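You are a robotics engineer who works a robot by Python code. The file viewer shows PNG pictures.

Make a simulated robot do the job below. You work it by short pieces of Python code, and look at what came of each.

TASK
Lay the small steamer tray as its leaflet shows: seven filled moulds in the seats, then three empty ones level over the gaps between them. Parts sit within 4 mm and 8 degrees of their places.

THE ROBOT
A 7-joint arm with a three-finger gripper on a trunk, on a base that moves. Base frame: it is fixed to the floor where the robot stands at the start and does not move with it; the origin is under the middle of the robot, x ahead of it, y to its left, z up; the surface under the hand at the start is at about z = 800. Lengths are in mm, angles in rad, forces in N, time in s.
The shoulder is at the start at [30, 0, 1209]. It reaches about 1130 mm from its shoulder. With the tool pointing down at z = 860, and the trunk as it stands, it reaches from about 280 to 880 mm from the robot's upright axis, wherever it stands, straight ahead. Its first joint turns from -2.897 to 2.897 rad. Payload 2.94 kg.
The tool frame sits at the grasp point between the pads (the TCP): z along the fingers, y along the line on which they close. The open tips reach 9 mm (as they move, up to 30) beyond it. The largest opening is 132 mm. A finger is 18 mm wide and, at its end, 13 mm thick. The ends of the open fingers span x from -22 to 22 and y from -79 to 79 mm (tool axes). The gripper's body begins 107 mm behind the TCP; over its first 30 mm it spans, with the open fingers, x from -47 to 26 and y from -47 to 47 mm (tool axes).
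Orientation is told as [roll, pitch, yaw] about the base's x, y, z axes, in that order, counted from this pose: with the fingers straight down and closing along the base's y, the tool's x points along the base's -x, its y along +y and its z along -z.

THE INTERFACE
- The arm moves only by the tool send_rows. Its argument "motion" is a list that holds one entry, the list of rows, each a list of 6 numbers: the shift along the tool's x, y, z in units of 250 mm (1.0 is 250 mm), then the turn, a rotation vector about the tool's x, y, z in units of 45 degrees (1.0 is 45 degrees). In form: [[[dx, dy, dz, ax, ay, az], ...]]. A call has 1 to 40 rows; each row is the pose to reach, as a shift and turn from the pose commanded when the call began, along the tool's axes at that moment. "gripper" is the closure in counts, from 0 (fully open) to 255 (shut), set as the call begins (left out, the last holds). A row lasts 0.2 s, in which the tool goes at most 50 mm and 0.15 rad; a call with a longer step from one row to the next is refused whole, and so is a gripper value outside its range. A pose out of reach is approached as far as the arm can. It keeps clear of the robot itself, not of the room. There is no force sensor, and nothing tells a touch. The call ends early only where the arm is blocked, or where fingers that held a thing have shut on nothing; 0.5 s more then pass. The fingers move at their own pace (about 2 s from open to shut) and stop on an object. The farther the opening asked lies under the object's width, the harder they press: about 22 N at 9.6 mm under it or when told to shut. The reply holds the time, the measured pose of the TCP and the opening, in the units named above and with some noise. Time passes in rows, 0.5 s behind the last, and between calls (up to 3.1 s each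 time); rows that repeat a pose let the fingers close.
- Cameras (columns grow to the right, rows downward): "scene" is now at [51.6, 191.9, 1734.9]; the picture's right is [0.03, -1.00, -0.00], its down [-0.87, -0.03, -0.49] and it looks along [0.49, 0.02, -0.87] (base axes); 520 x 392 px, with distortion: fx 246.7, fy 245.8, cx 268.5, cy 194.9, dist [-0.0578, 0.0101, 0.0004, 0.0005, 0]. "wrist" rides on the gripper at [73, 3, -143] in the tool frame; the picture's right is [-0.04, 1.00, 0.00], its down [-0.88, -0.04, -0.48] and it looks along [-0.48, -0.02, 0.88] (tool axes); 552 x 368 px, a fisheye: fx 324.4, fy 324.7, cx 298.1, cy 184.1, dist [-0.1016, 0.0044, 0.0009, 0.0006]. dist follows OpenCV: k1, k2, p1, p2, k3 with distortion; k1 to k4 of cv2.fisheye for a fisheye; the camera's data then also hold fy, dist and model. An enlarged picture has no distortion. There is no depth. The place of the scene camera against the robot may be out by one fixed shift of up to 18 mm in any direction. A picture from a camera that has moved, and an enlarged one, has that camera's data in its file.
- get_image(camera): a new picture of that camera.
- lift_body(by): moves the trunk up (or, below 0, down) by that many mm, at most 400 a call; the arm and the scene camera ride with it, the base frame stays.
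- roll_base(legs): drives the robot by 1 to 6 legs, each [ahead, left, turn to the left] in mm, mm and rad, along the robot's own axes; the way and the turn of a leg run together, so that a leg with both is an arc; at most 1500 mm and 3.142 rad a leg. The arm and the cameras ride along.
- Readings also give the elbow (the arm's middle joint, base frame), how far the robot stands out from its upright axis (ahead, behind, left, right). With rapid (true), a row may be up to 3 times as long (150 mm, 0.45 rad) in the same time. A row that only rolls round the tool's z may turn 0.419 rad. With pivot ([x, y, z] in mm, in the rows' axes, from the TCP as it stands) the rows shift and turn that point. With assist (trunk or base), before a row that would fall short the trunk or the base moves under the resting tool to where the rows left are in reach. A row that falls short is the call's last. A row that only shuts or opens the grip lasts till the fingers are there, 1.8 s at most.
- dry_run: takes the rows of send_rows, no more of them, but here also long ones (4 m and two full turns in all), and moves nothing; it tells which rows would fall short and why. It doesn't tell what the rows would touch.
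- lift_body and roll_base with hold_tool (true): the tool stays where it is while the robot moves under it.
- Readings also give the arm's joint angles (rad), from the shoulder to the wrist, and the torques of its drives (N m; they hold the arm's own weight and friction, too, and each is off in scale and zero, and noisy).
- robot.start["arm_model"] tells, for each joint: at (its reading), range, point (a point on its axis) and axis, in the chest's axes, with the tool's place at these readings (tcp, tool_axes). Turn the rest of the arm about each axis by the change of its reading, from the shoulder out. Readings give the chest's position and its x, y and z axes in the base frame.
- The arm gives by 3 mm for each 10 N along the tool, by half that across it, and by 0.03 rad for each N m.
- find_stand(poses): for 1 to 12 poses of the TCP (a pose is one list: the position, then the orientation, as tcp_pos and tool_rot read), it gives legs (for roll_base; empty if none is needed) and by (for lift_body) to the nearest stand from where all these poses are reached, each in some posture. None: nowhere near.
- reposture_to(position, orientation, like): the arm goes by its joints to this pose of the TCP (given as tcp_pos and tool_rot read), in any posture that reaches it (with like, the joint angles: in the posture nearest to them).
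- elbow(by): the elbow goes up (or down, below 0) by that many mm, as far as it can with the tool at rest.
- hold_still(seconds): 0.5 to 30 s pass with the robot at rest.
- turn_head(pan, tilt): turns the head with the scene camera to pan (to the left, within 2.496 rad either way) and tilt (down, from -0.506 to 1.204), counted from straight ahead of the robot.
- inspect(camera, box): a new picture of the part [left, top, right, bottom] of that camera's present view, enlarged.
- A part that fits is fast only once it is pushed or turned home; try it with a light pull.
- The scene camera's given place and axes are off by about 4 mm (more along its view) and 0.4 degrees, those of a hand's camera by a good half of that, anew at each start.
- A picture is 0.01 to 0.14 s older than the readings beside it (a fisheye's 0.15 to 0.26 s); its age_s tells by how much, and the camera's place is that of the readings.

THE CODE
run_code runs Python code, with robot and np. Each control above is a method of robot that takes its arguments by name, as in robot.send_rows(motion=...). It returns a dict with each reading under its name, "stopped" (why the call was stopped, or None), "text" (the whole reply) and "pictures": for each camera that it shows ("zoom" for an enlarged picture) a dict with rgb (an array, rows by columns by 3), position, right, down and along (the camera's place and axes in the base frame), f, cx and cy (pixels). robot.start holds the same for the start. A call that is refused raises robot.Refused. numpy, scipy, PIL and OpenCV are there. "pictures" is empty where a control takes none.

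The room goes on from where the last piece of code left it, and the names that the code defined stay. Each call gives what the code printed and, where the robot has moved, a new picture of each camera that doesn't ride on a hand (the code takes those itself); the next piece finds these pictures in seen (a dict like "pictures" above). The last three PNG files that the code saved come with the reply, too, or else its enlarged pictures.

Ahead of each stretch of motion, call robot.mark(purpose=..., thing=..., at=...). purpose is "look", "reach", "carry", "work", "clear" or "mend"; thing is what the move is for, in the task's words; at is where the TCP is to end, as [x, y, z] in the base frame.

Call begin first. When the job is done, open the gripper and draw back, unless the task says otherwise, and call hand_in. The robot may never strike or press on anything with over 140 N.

Request:
begin()

```text
The code runs in /workdir/runs/start0.
time_s: 0.0
tcp_pos: [461.2, -186.8, 1036.4]
tool_rot: [0.0, 0.002, 0.0]
finger_gap: 132.1
joint angles: [0.414, 0.066, 0.503, 1.878, 0.002, 0.693, -0.414]
joint torques: [-0.54, -18.91, -14.85, -14.99, -0.02, 0.19, -0.12]
elbow: [183.8, -68.5, 1598.3]
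trunk travel left (down, up): [-273.0, 267.0]
robot x, y, heading: [-0.0, 0.9, -0.001]
stands out: [526.0, 270.0, 272.0, 276.0]
chest position: [4.1, -0.1, 1208.0]
chest axes: [[1.0, 0.0, -0.0035], [0.0, 1.0, 0.0004], [0.0035, -0.0004, 1.0]]
head pan, tilt: [0.033, 1.056]
at 0 s; pictures: scene
```

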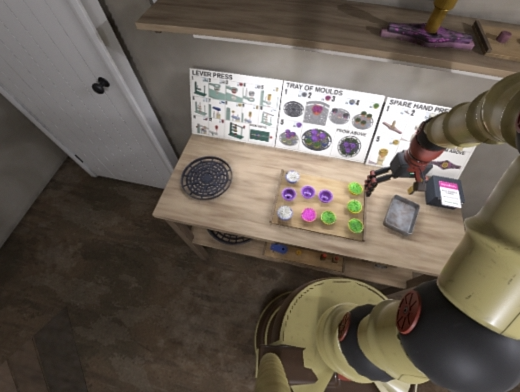

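```python
from PIL import Image
def save(p,name): Image.fromarray(np.asarray(p['rgb']).astype(np.uint8)).save(name)
r=robot.inspect(camera='scene',box=[275,75,385,170]); save(r['pictures']['zoom'],'a.png'); print(r['text'])
r=robot.inspect(camera='scene',box=[265,160,375,245]); save(r['pictures']['zoom'],'b.png'); Zb=r['pictures']['zoom']
r=robot.inspect(camera='scene',box=[165,140,250,210]); save(r['pictures']['zoom'],'c.png'); Zc=r['pictures']['zoom']
print({k:v for k,v in Zc.items() if k!='rgb'},Zc['rgb'].shape)
print(robot.start)
```

```text
3.97 times; it has an f, cx and cy of its own
{'position': array([  51.6,  191.9, 1734.9]), 'right': array([ 3.340e-02, -9.994e-01, -5.000e-04]), 'down': array([-0.8719, -0.0289, -0.4889]), 'along': array([ 0.4886,  0.0167, -0.8724]), 'f': 1357.1, 'cx': 599.4, 'cy': 307.3, 'age_s': 0.05} (392, 520, 3)
{'stopped': None, 'text': 'time_s: 0.0\ntcp_pos: [461.2, -186.8, 1036.4]\ntool_rot: [0.0, 0.002, 0.0]\nfinger_gap: 132.1\njoint angles: [0.414, 0.066, 0.503, 1.878, 0.002, 0.693, -0.414]\njoint torques: [-0.54, -18.91, -14.85, -14.99, -0.02, 0.19, -0.12]\nelbow: [183.8, -68.5, 1598.3]\ntrunk travel left (down, up): [-273.0, 267.0]\nrobot x, y, heading: [-0.0, 0.9, -0.001]\nstands out: [526.0, 270.0, 272.0, 276.0]\nchest position: [4.1, -0.1, 1208.0]\nchest axes: [[1.0, 0.0, -0.0035], [0.0, 1.0, 0.0004], [0.0035, -0.0004, 1.0]]\nhead pan, tilt: [0.033, 1.056]', 'time_s': 0.0, 'tcp_pos': [461.2, -186.8, 1036.4], 'tool_rot': [0.0, 0.002, 0.0], 'finger_gap': 132.1, 'joint angles': [0.414, 0.066, 0.503, 1.878, 0.002, 0.693, -0.414], 'joint torques': [-0.54, -18.91, -14.85, -14.99, -0.02, 0.19, -0.12], 'elbow': [183.8, -68.5, 1598.3], 'trunk travel left (down, up)': [-273.0, 267.0], 'robot x, y, heading': [-0.0, 0.9, -0.001], 'stands out':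 [526.0, 270.0, 272.0, 276.0], 'chest position': [4.1, -0.1, 1208.0], 'chest axes': [[1.0, 0.0, -0.0035], [0.0, 1.0, 0.0004], [0.0035, -0.0004, 1.0]], 'head pan, tilt': [0.033, 1.056], 'pictures': {'scene': {'position': array([  51.6,  191.9, 1734.9]), 'right': array([ 3.340e-02, -9.994e-01, -5.000e-04]), 'down': array([-0.8719, -0.0289, -0.4889]), 'along': array([ 0.4886,  0.0167, -0.8724]), 'f': 246.7, 'cx': 268.5, 'cy': 194.9, 'fy': 245.8, 'dist': array([-0.0578,  0.0101,  0.0004,  0.0005,  0.    ]), 'model': 'radial', 'age_s': 0.05, 'rgb': array([[[129, 124, 124],
        [129, 125, 125],
        [133, 129, 129],
        ...,
        [133, 126, 115],
        [133, 126, 115],
        [132, 124, 115]],

       [[129, 125, 124],
        [128, 125, 124],
        [126, 123, 123],
        ...,
        [131, 124, 113],
        [132, 125, 115],
        [133, 125, 115]],

       [[130, 126, 125],
        [129, 125, 124],
        [129, 125, 125],
        ...,
        [133, 125, 115],
        [133, 125, 115],
        [132, 125, 114]],

       ...,

       [[ 69,  59,  48],
        [ 68,  57,  47],
        [ 68,  56,  47],
        ...,
        [ 67,  57,  47],
        [ 65,  55,  45],
        [ 66,  56,  45]],

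       [[ 69,  58,  48],
        [ 68,  57,  48],
        [ 69,  57,  48],
        ...,
        [ 71,  61,  50],
        [ 69,  59,  48],
        [ 67,  57,  47]],

       [[ 70,  58,  49],
        [ 68,  57,  47],
        [ 70,  59,  49],
        ...,
        [ 71,  61,  49],
        [ 69,  59,  47],
        [ 68,  59,  47]]], shape=(392, 520, 3), dtype=uint8)}, 'wrist': {'position': array([ 389.3, -182.8, 1178.6]), 'right': array([ 4.150e-02,  9.992e-01, -7.000e-04]), 'down': array([ 0.8796, -0.0362,  0.4743]), 'along': array([ 0.4738, -0.0203, -0.8804]), 'f': 324.4, 'cx': 298.1, 'cy': 184.1, 'fy': 324.7, 'dist': array([-0.1016,  0.0044,  0.0009,  0.0006]), 'model': 'fisheye', 'age_s': 0.193, 'rgb': array([[[  1,   0,   1],
        [  0,   0,   1],
        [  0,   1,   1],
        ...,
        [ 57,  51,  41],
        [ 52,  45,  35],
        [ 53,  46,  36]],

       [[  1,   0,   0],
        [  0,   0,   0],
        [  0,   0,   0],
        ...,
        [ 59,  53,  43],
        [ 55,  49,  39],
        [ 50,  43,  34]],

       [[  1,   0,   1],
        [  1,   0,   0],
        [  0,   0,   0],
        ...,
        [ 61,  54,  44],
        [ 58,  52,  42],
        [ 54,  47,  38]],

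       ...,

       [[  1,   0,   0],
        [  0,   0,   0],
        [  2,   1,   1],
        ...,
        [204, 204, 199],
        [144, 144, 141],
        [151, 151, 148]],

       [[  1,   0,   0],
        [  0,   0,   0],
        [  0,   0,   0],
        ...,
        [201, 201, 197],
        [145, 144, 141],
        [170, 170, 167]],

       [[  2,   0,   0],
        [  0,   0,   0],
        [  0,   0,   1],
        ...,
        [196, 196, 192],
        [139, 138, 135],
        [147, 146, 144]]], shape=(368, 552, 3), dtype=uint8)}}, 'arm_model': {'at': [0.41277, 0.06667, 0.50265, 1.8778, 0.0014, 0.69202, -0.41399], 'range': [[-2.86234, 2.86234], [-1.46608, 2.05949], [-0.45379, 1.65806], [0.03491, 2.56563], [-2.86234, 2.86234], [-2.00713, 2.00713], [-3.00197, 3.00197]], 'point': [[26.4, 0.4, -176.8], [25.7, 0.4, 1.2], [38.6, -5.5, 224.3], [180.5, -67.8, 390.8], [287.4, -114.6, 316.2], [452.7, -186.7, 101.1], [453.2, -186.7, 31.1]], 'axis': [[0.0035, -0.0004, -1.0], [0.4012, 0.916, 0.0011], [0.4012, 0.916, 0.0011], [0.4012, 0.916, 0.0011], [0.5888, -0.257, -0.7663], [0.4022, 0.9155, 0.002], [0.006, -0.0004, -1.0]], 'slides': [False, False, False, False, False, False, False], 'tcp': [454.3, -186.8, -166.9], 'tool_axes': [[-1.0, 0.0, -0.006], [0.0, 1.0, -0.0004], [0.006, -0.0004, -1.0]]}}
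at 0 s; pictures: a.png, b.png, c.png
```

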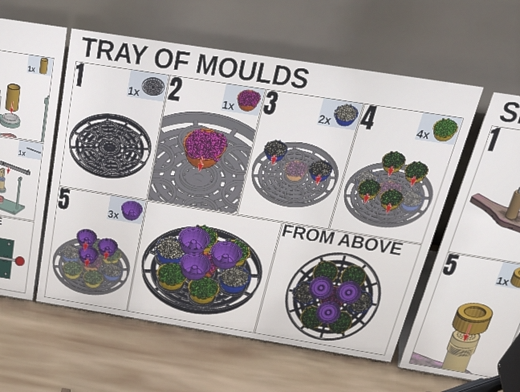

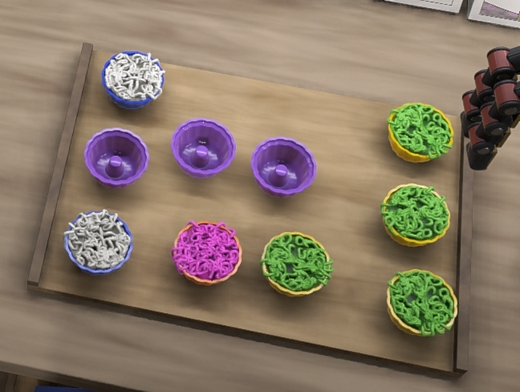

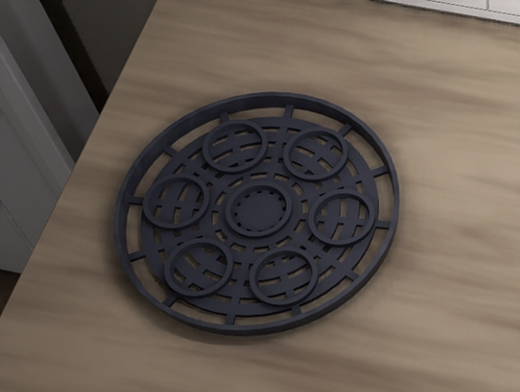

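```python
def zoom(box,name,cam='scene',up=2):
    r=robot.inspect(camera=cam,box=box); p=r['pictures']['zoom']
    im=Image.fromarray(np.asarray(p['rgb']).astype(np.uint8))
    if up!=1: im=im.resize((im.width*up,im.height*up),Image.LANCZOS)
    im.save(name); return p
zoom([328,122,372,160],'a.png');
zoom([298,122,338,156],'b.png');
zoom([324,95,380,135],'c.png');
```

```text
at 0 s; pictures: a.png, b.png, c.png
```

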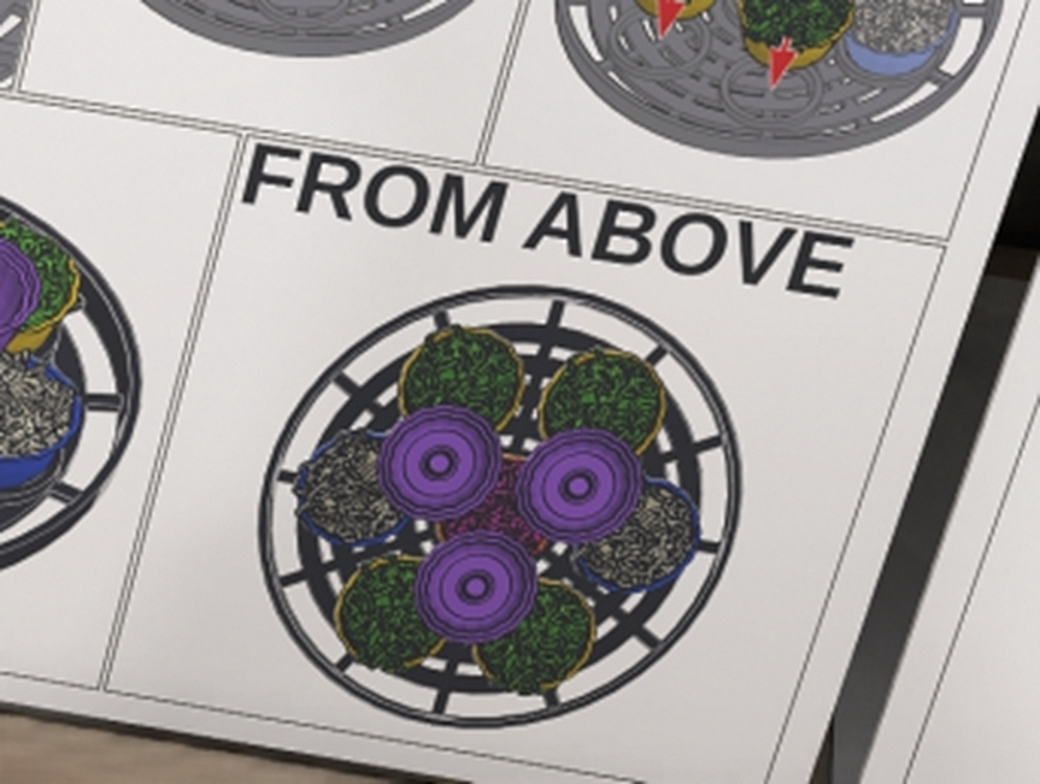

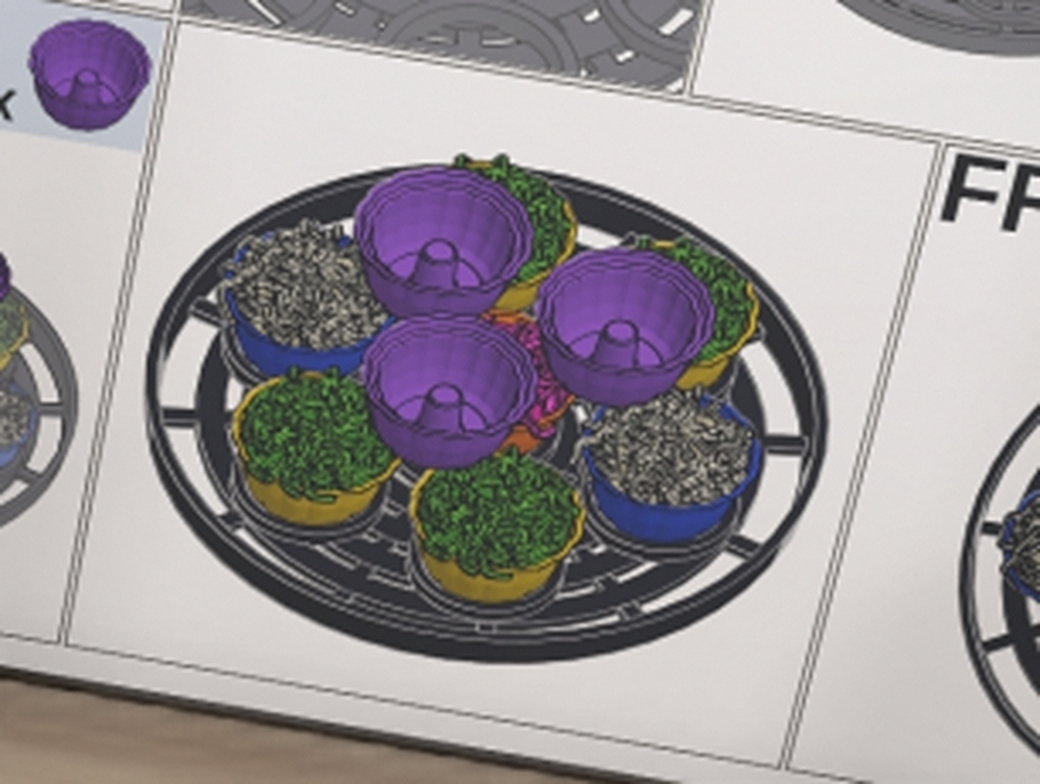

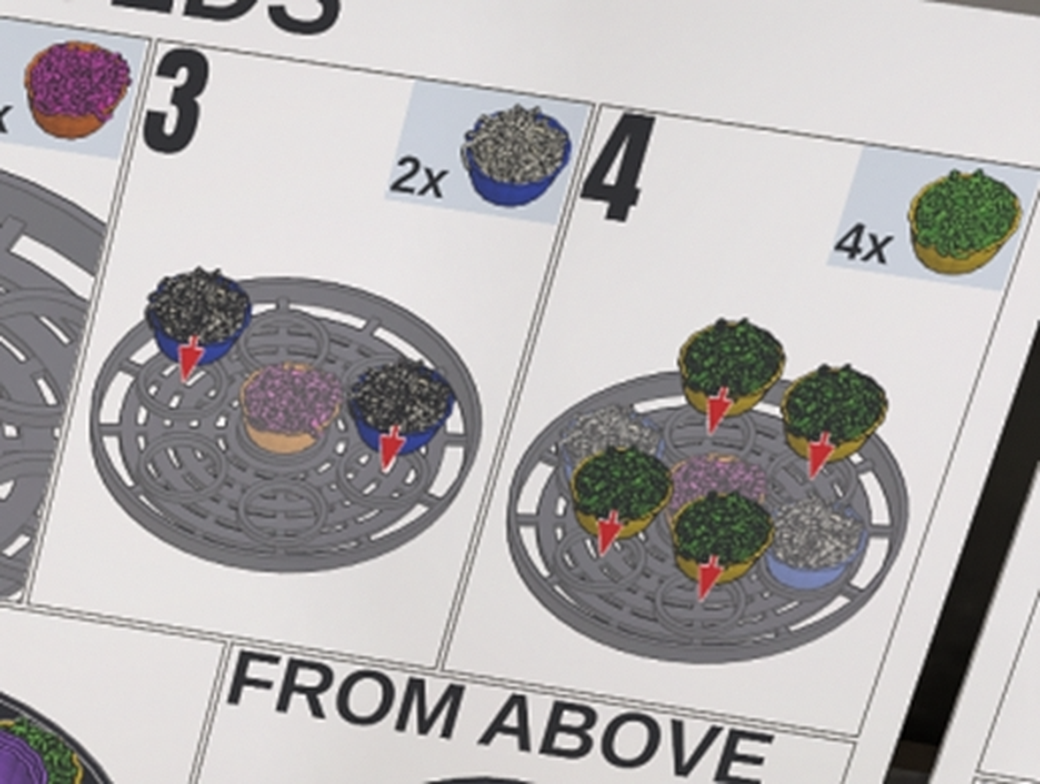

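```python
zoom([190,205,350,290],'a.png');
zoom([275,85,335,150],'b.png');
p=robot.get_image(camera='wrist')['pictures']['wrist']; W0=p
Image.fromarray(p['rgb']).resize((1104,736),Image.LANCZOS).save('c.png')
```

```text
at 0 s; pictures: a.png, b.png, c.png
```

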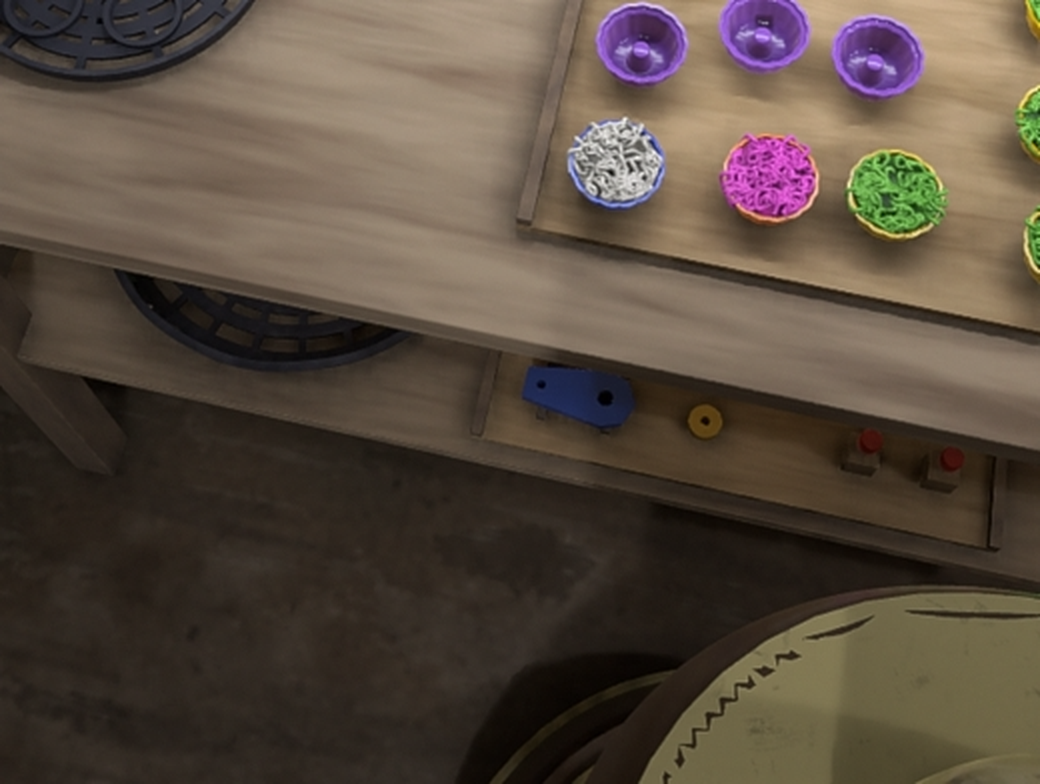

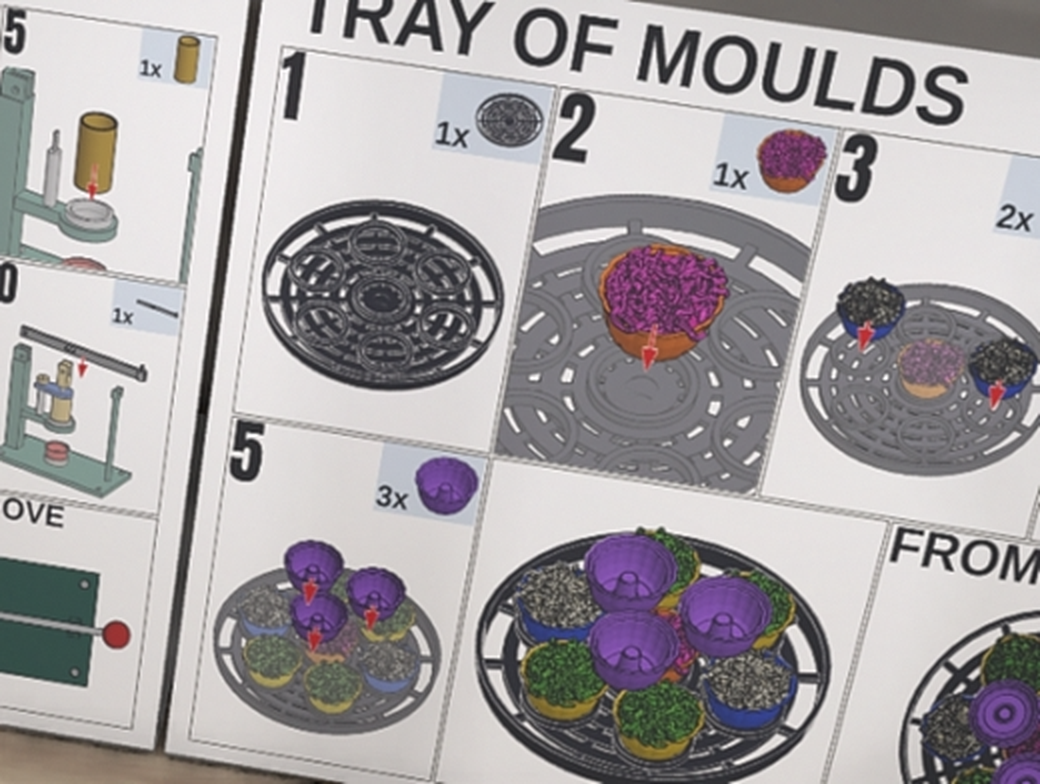

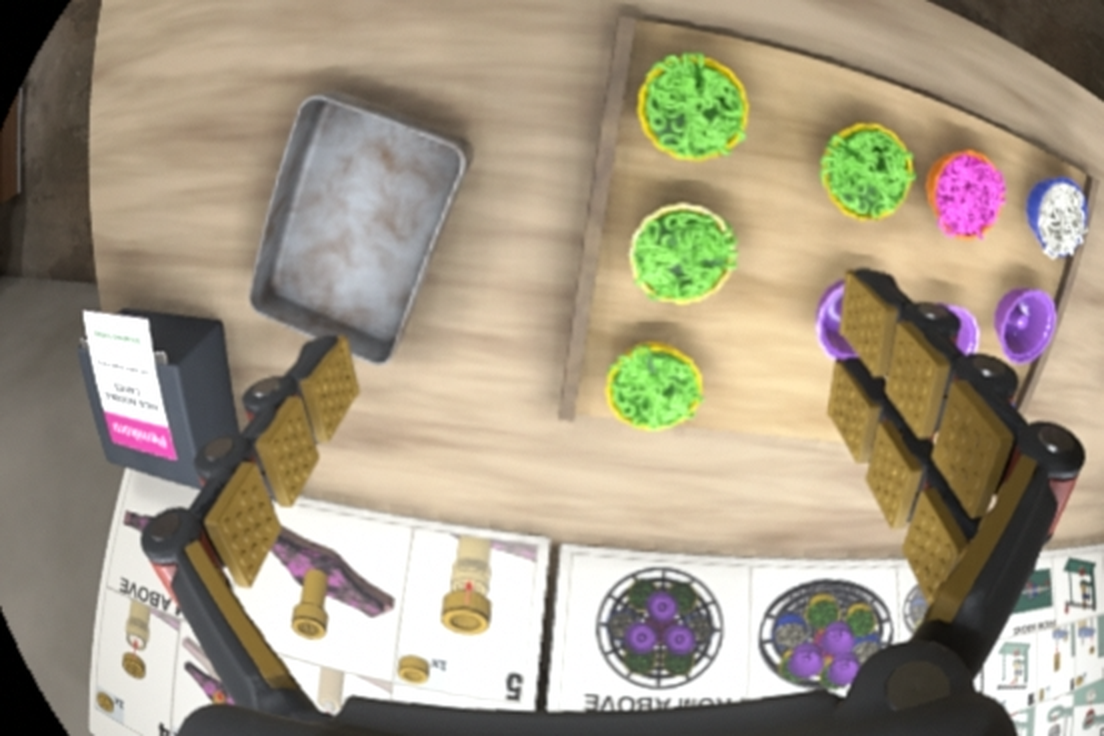

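```python
import cv2
from scipy.spatial.transform import Rotation as Rot
from scipy.optimize import least_squares
def axes(p): 
    M=np.array([p['right'],p['down'],p['along']],float)
    U,_,Vt=np.linalg.svd(M); return U@Vt
def proj(p,X):
    X=np.atleast_2d(np.array(X,float)); c=(X-np.array(p['position']))@axes(p).T
    x=c[:,0]/c[:,2]; y=c[:,1]/c[:,2]
    m=p.get('model'); fy=p.get('fy',p['f'])
    if m=='fisheye':
        k=p['dist']; r=np.hypot(x,y); th=np.arctan(r); td=th*(1+k[0]*th**2+k[1]*th**4+k[2]*th**6+k[3]*th**8); s=td/np.maximum(r,1e-9); x,y=x*s,y*s
    elif m=='radial':
        k1,k2,p1,p2,k3=p['dist']; r2=x*x+y*y; s=1+k1*r2+k2*r2**2+k3*r2**3
        x,y=x*s+2*p1*x*y+p2*(r2+2*x*x), y*s+p1*(r2+2*y*y)+2*p2*x*y
    return np.c_[p['f']*x+p['cx'],fy*y+p['cy']]
def ray(p,uv):
    uv=np.atleast_2d(np.array(uv,float)); K=np.array([[p['f'],0,p['cx']],[0,p.get('fy',p['f']),p['cy']],[0,0,1]])
    m=p.get('model')
    if m=='fisheye': n=cv2.fisheye.undistortPoints(uv[:,None,:],K,np.array(p['dist']))[:,0]
    elif m=='radial': n=cv2.undistortPoints(uv[:,None,:],K,np.array(p['dist']))[:,0]
    else: n=np.c_[(uv[:,0]-K[0,2])/K[0,0],(uv[:,1]-K[1,2])/K[1,1]]
    d=np.c_[n,np.ones(len(n))]@axes(p); return d/np.linalg.norm(d,axis=1)[:,None]
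def onz(p,uv,z):
    d=ray(p,uv); o=np.array(p['position']); return o+d*((z-o[2])/d[:,2])[:,None]
def tri(obs):
    A=np.zeros((3,3));b=np.zeros(3)
    for p,uv in obs:
        d=ray(p,uv)[0]; M=np.eye(3)-np.outer(d,d); A+=M; b+=M@np.array(p['position'])
    X=np.linalg.solve(A,b)
    return X,[np.linalg.norm(np.cross(X-np.array(p['position']),ray(p,uv)[0])) for p,uv in obs]
np.set_printoptions(precision=2,suppress=True,linewidth=150)
Wg=zoom([295,15,395,165],'a.png','wrist'); print({k:v for k,v in Wg.items() if k!='rgb'},Wg['rgb'].shape)
Wh=zoom([400,40,552,190],'b.png','wrist'); print({k:v for k,v in Wh.items() if k!='rgb'})
Zg=zoom([355,130,442,200],'c.png')
print(onz(Zb,[[133,77],[116,156],[203,147],[284,166],[99,243],[207,252],[297,264],[421,131],[416,214],[422,303]],835))
print(onz(Zc,[[258,210],[236,147],[316,156],[342,219],[283,276],[199,267],[177,202]],808))
for a,b in [((422,303),(347,53.5)),((416,214),(341.5,127)),((421,131),(327.5,193)),((297,264),(433.5,86))]: print(tri([(Zb,a),(W0,b)]))
```

```text
{'position': array([ 389.3, -182.8, 1178.6]), 'right': array([ 0.04,  1.  , -0.  ]), 'down': array([ 0.88, -0.04,  0.47]), 'along': array([ 0.47, -0.02, -0.88]), 'f': 974.4, 'cx': 106.2, 'cy': 609.2, 'age_s': 0.193} (552, 552, 3)
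{'position': array([ 389.3, -182.8, 1178.6]), 'right': array([ 0.04,  1.  , -0.  ]), 'down': array([ 0.88, -0.04,  0.47]), 'along': array([ 0.47, -0.02, -0.88]), 'f': 547.7, 'cx': -180.1, 'cy': 476.2, 'age_s': 0.193}
[[ 651.24  106.87  835.  ]
 [ 563.32  123.83  835.  ]
 [ 575.59   43.08  835.  ]
 [ 557.86  -30.42  835.  ]
 [ 474.27  139.49  835.  ]
 [ 468.69   44.36  835.  ]
 [ 459.75  -33.91  835.  ]
 [ 599.66 -161.49  835.  ]
 [ 512.38 -144.85  835.  ]
 [ 426.63 -138.22  835.  ]]
[[652.46 491.09 808.  ]
 [714.65 519.39 808.  ]
 [707.67 451.09 808.  ]
 [646.02 421.49 808.  ]
 [590.87 461.49 808.  ]
 [596.94 529.58 808.  ]
 [658.05 558.6  808.  ]]
(array([ 419.27, -133.64,  849.44]), [np.float64(1.505611261594483), np.float64(1.5056112615942463)])
(array([ 501.72, -139.92,  849.71]), [np.float64(2.950874673329454), np.float64(2.9508746733295914)])
(array([ 586.25, -155.79,  847.77]), [np.float64(4.814481224729834), np.float64(4.814481224729679)])
(array([452.88, -32.2 , 844.44]), [np.float64(2.516119896332704), np.float64(2.516119896332421)])
at 0 s; pictures: a.png, b.png, c.png
```

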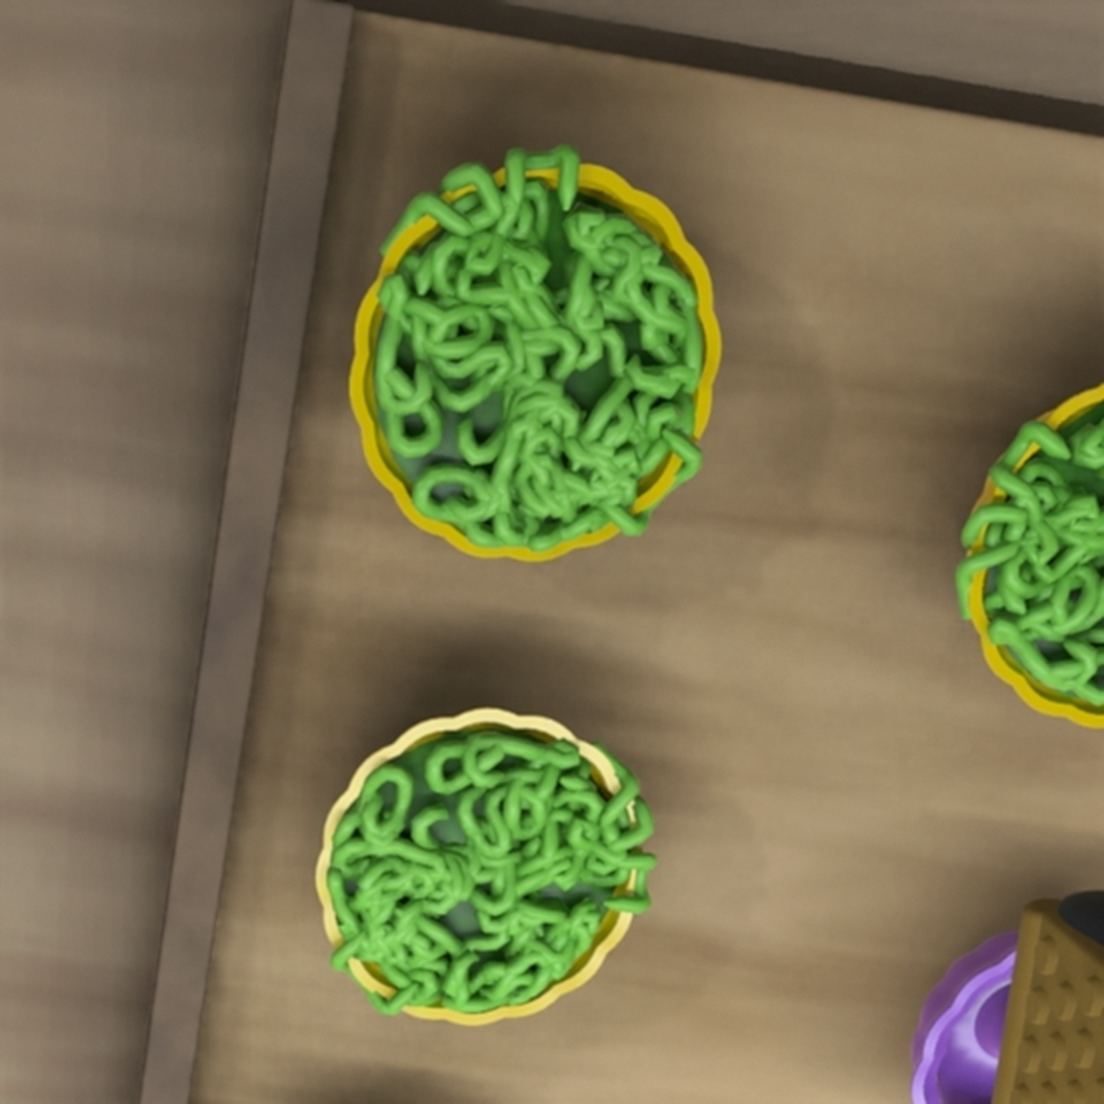

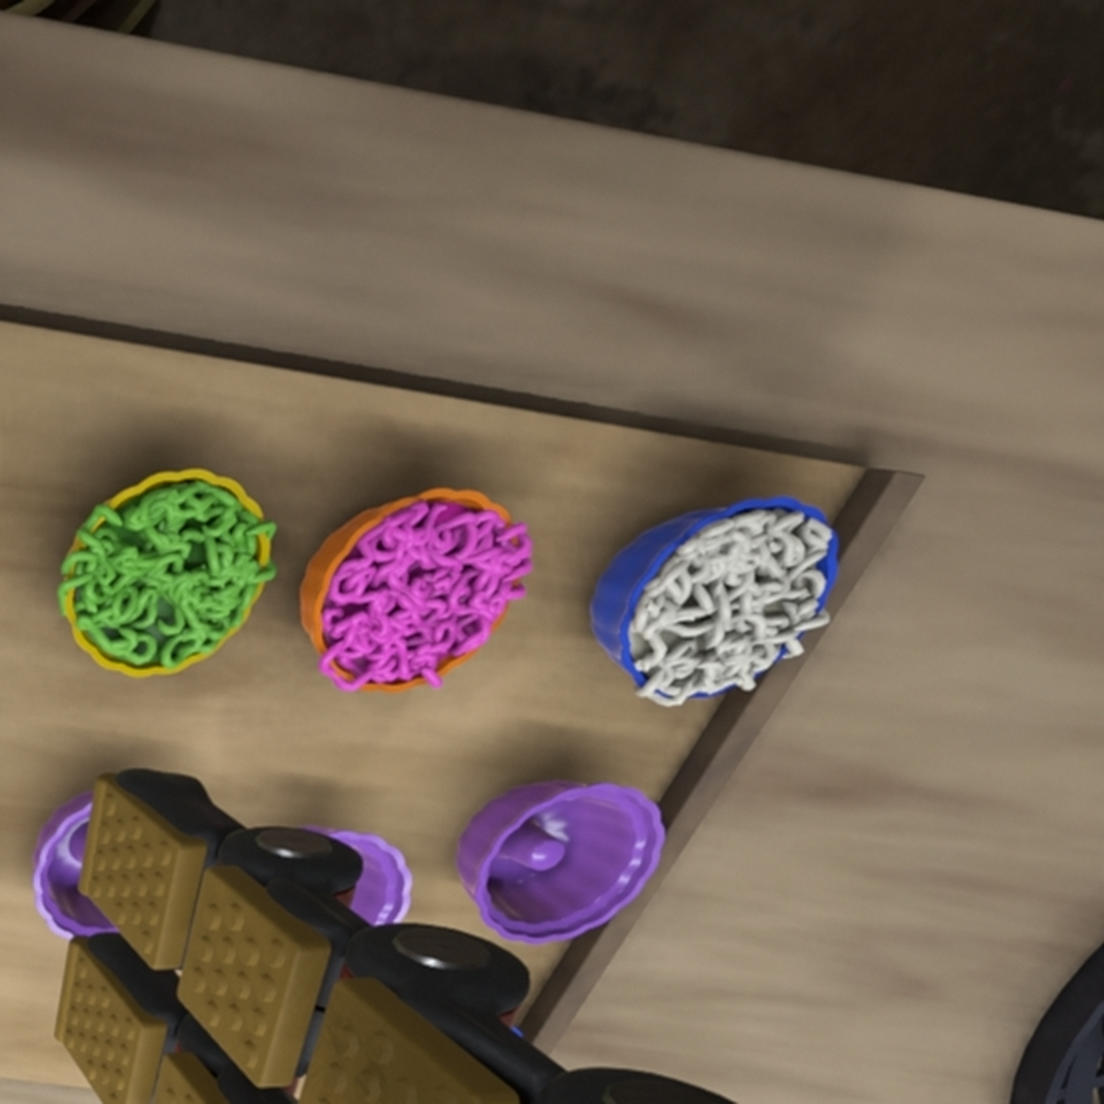

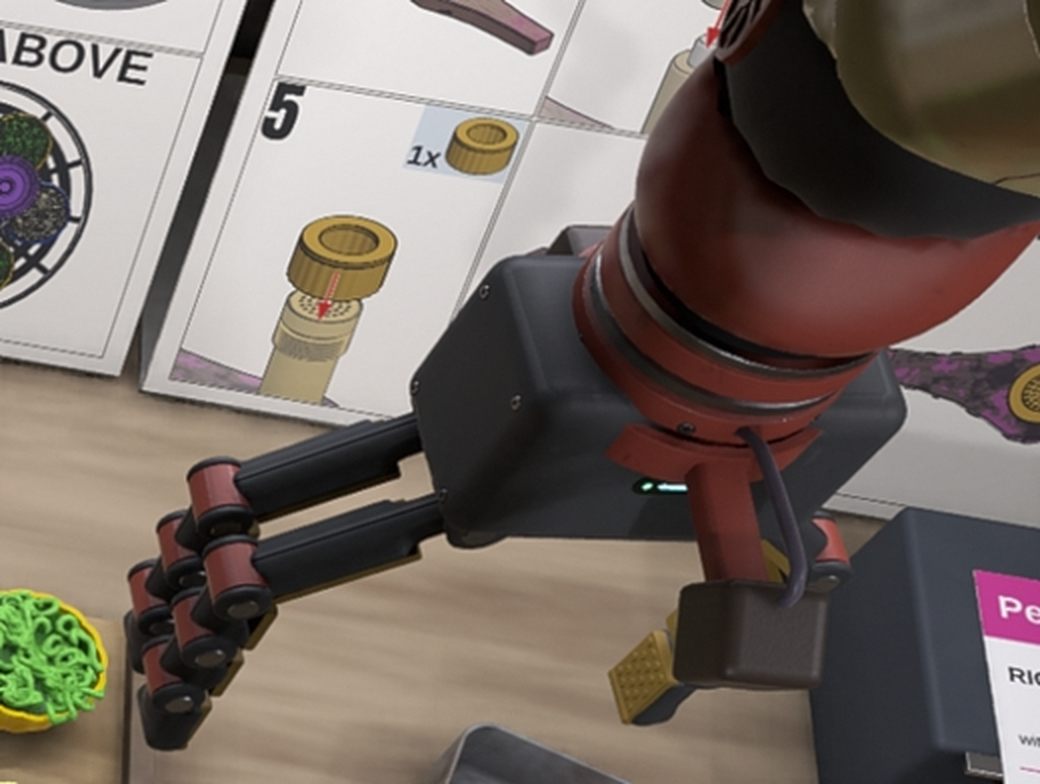

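```python
from PIL import ImageDraw
def ortho(p,c,half=40,s=5):
    # picture: up=+x, right=-y
    n=int(2*half*s); g=(np.arange(n)+0.5)/s-half
    U,V=np.meshgrid(g,g)
    X=np.c_[c[0]-V.ravel(),c[1]-U.ravel(),np.full(n*n,c[2])]
    uv=proj(p,X).astype(np.float32)
    return cv2.remap(np.asarray(p['rgb']),uv[:,0].reshape(n,n),uv[:,1].reshape(n,n),cv2.INTER_CUBIC)
def zat(cam,X,half,full=None):
    p=full or robot.get_image(camera=cam)['pictures'][cam]
    X=np.array(X,float); a=np.linspace(0,2*np.pi,16)
    uv=proj(p,X+half*np.c_[np.cos(a),np.sin(a),0*a]); H,W=p['rgb'].shape[:2]
    lo=uv.min(0);hi=uv.max(0); c=(lo+hi)/2; h=np.maximum((hi-lo)/2,[W/12,H/12])
    box=[int(max(0,c[0]-h[0])),int(max(0,c[1]-h[1])),int(min(W,c[0]+h[0]+1)),int(min(H,c[1]+h[1]+1))]
    return robot.inspect(camera=cam,box=box)['pictures']['zoom']
def tile(ims,cols,name):
    h=max(i.shape[0] for i in ims); w=max(i.shape[1] for i in ims); rows=-(-len(ims)//cols)
    T=np.zeros((rows*h,cols*w,3),np.uint8)
    for k,i in enumerate(ims): T[(k//cols)*h:(k//cols)*h+i.shape[0],(k%cols)*w:(k%cols)*w+i.shape[1]]=i
    Image.fromarray(T).save(name)
names=['w2','u1','u2','u3','w1','pk','g1','g4','g3','g2']
px=[[133,79],[116,156],[203,147],[284,166],[99,243],[207,252],[297,264],[421,131],[416,214],[422,303]]
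M0=dict(zip(names,onz(Zb,px,845)))
S0=robot.get_image(camera='scene')['pictures']['scene']
ZS={n:zat('scene',M0[n],45,S0) for n in names}
ZW={n:zat('wrist',M0[n],48,W0) for n in ['u1','w1','pk','g1','g4','g3','g2']}
tile([ortho(ZS[n],M0[n],40,4) for n in names],4,'a.png')
tile([ortho(ZW[n],M0[n],40,4) for n in ZW],4,'b.png')
ZT=zat('scene',[652,491,808],125,S0)
Image.fromarray(ortho(ZT,[652,491,808],130,4)).save('c.png')
print(M0, ZT['f'])
```

```text
{'w2': array([642.3 , 107.85, 845.  ]), 'u1': array([557.63, 124.58, 845.  ]), 'u2': array([569.77,  44.73, 845.  ]), 'u3': array([552.24, -27.95, 845.  ]), 'w1': array([469.57, 140.07, 845.  ]), 'pk': array([464.05,  46.  , 845.  ]), 'g1': array([455.22, -31.4 , 845.  ]), 'g4': array([ 593.56, -157.56,  845.  ]), 'g3': array([ 507.26, -141.11,  845.  ]), 'g2': array([ 422.47, -134.55,  845.  ])} 1418.4
at 0 s; pictures: a.png, b.png, c.png
```

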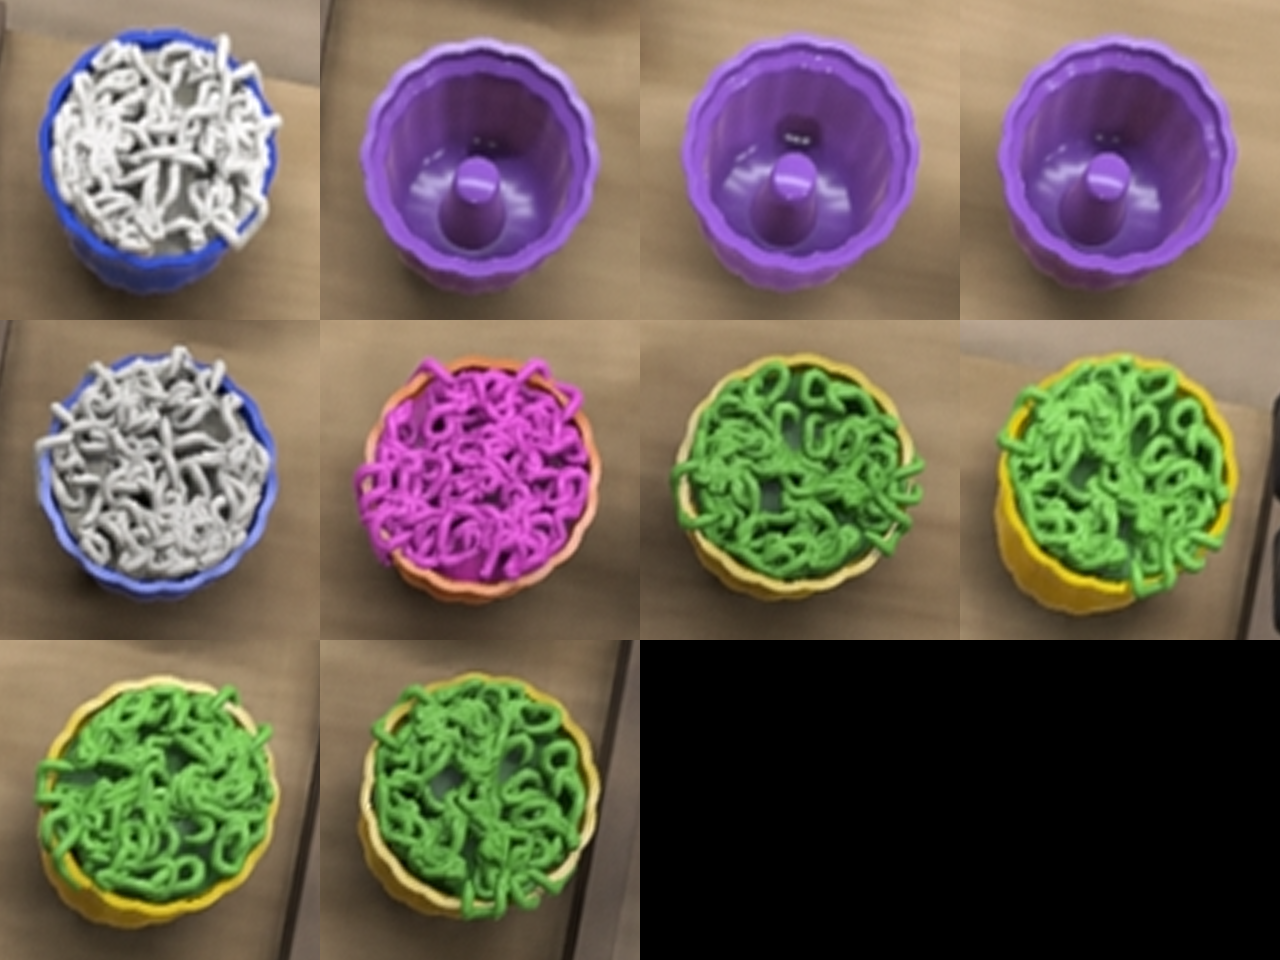

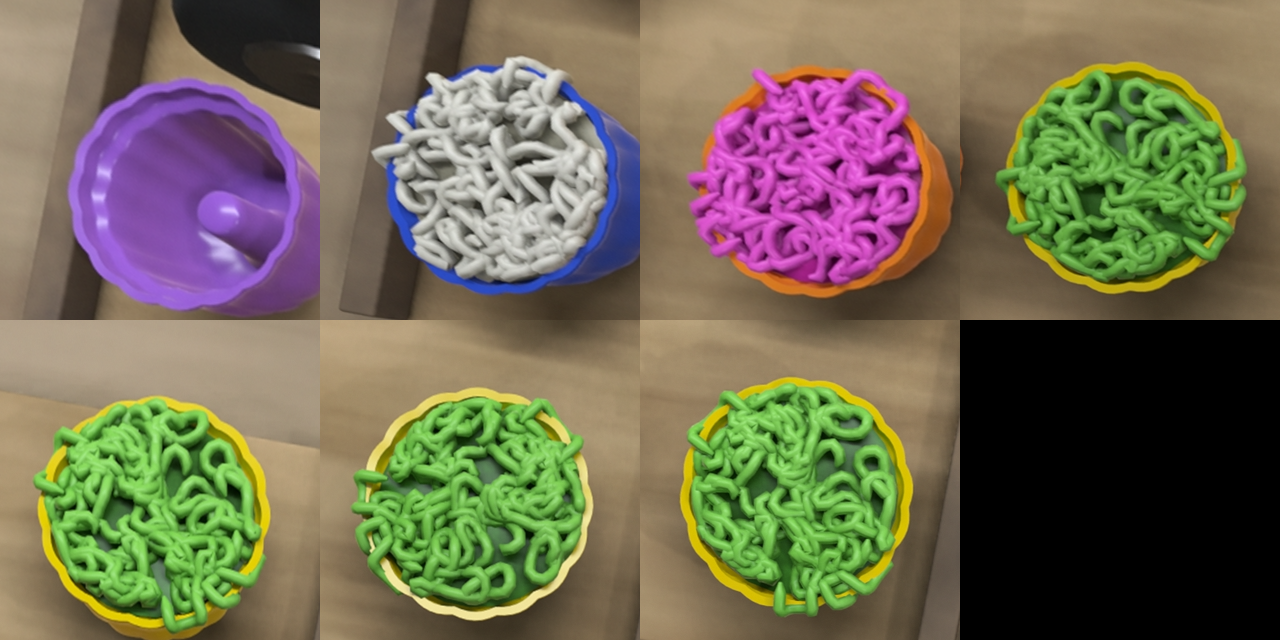

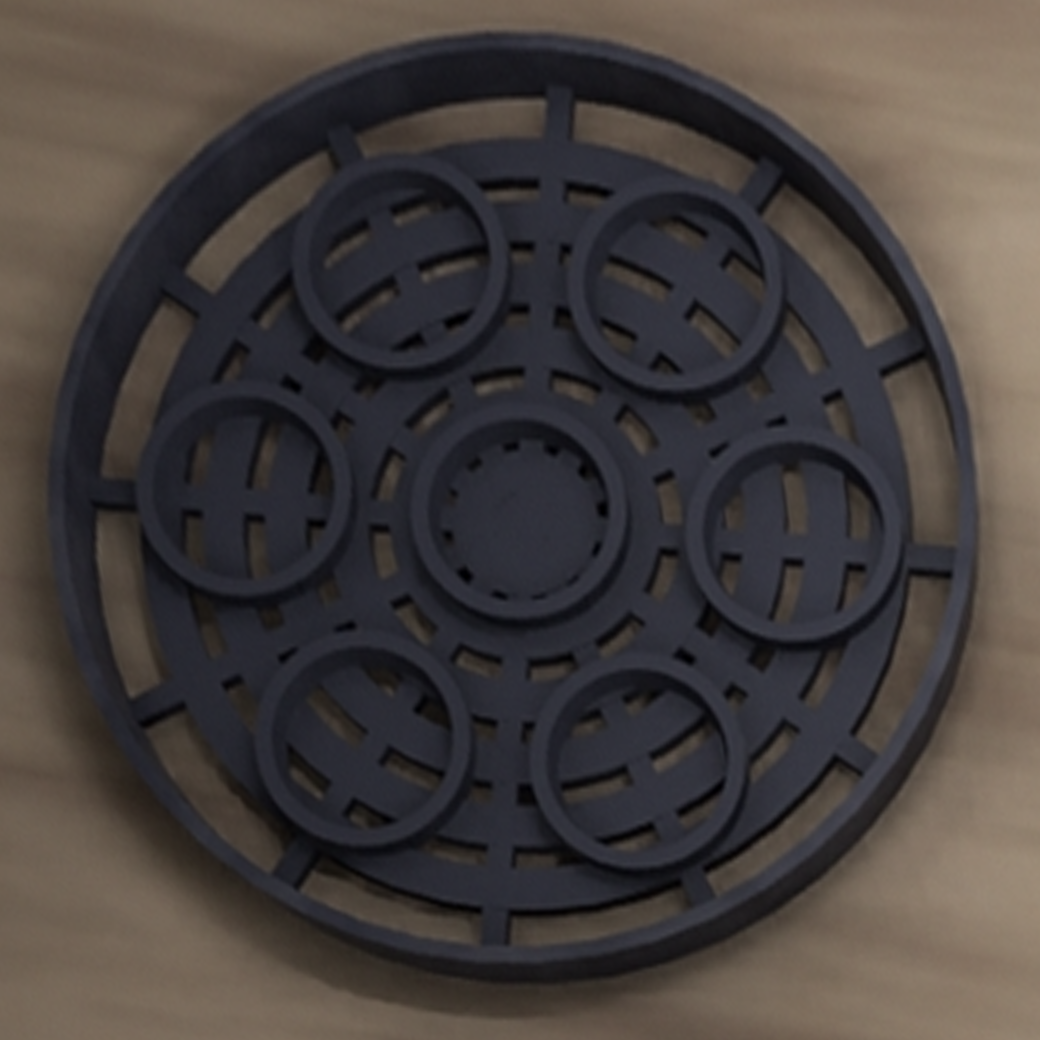

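```python
F0a=zoom([125,155,217,235],'a.png','wrist')
F0b=zoom([395,125,505,240],'b.png','wrist')
Sh0=zoom([120,0,210,68],'c.png')
Sh0b=zoom([375,0,520,90],'d.png'); import os; os.remove('d.png')
print('table',onz(S0,[[153,214],[190,135],[440,272],[300,158]],800))
for z in (1200,1300,1400): print(z,onz(S0,[[137,25],[330,47],[519,70]],z))
print(F0a['rgb'].shape,F0b['rgb'].shape)
print(robot.find_stand(poses=[[715,519,900,0,0,0],[594,-158,860,0,0,0],[658,559,900,0,0,0]]))
```

```text
table [[ 466.56  693.73  800.  ]
 [ 912.64  620.98  800.  ]
 [ 260.69 -451.36  800.  ]
 [ 781.93   66.91  800.  ]]
1200 [[1184.54  804.22 1200.  ]
 [1020.95  -14.65 1200.  ]
 [ 929.95 -731.68 1200.  ]]
1300 [[ 972.74  689.75 1300.  ]
 [ 839.73   23.96 1300.  ]
 [ 765.74 -559.02 1300.  ]]
1400 [[ 760.93  575.27 1400.  ]
 [ 658.51   62.58 1400.  ]
 [ 601.53 -386.35 1400.  ]]
(552, 552, 3) (552, 552, 3)
{'stopped': None, 'text': 'legs: [[150.0, 150.0, 0.0]]\nby: 0.0', 'legs': [[150.0, 150.0, 0.0]], 'by': 0.0, 'pictures': {}}
at 0 s; pictures: scene, a.png, b.png, c.png
```

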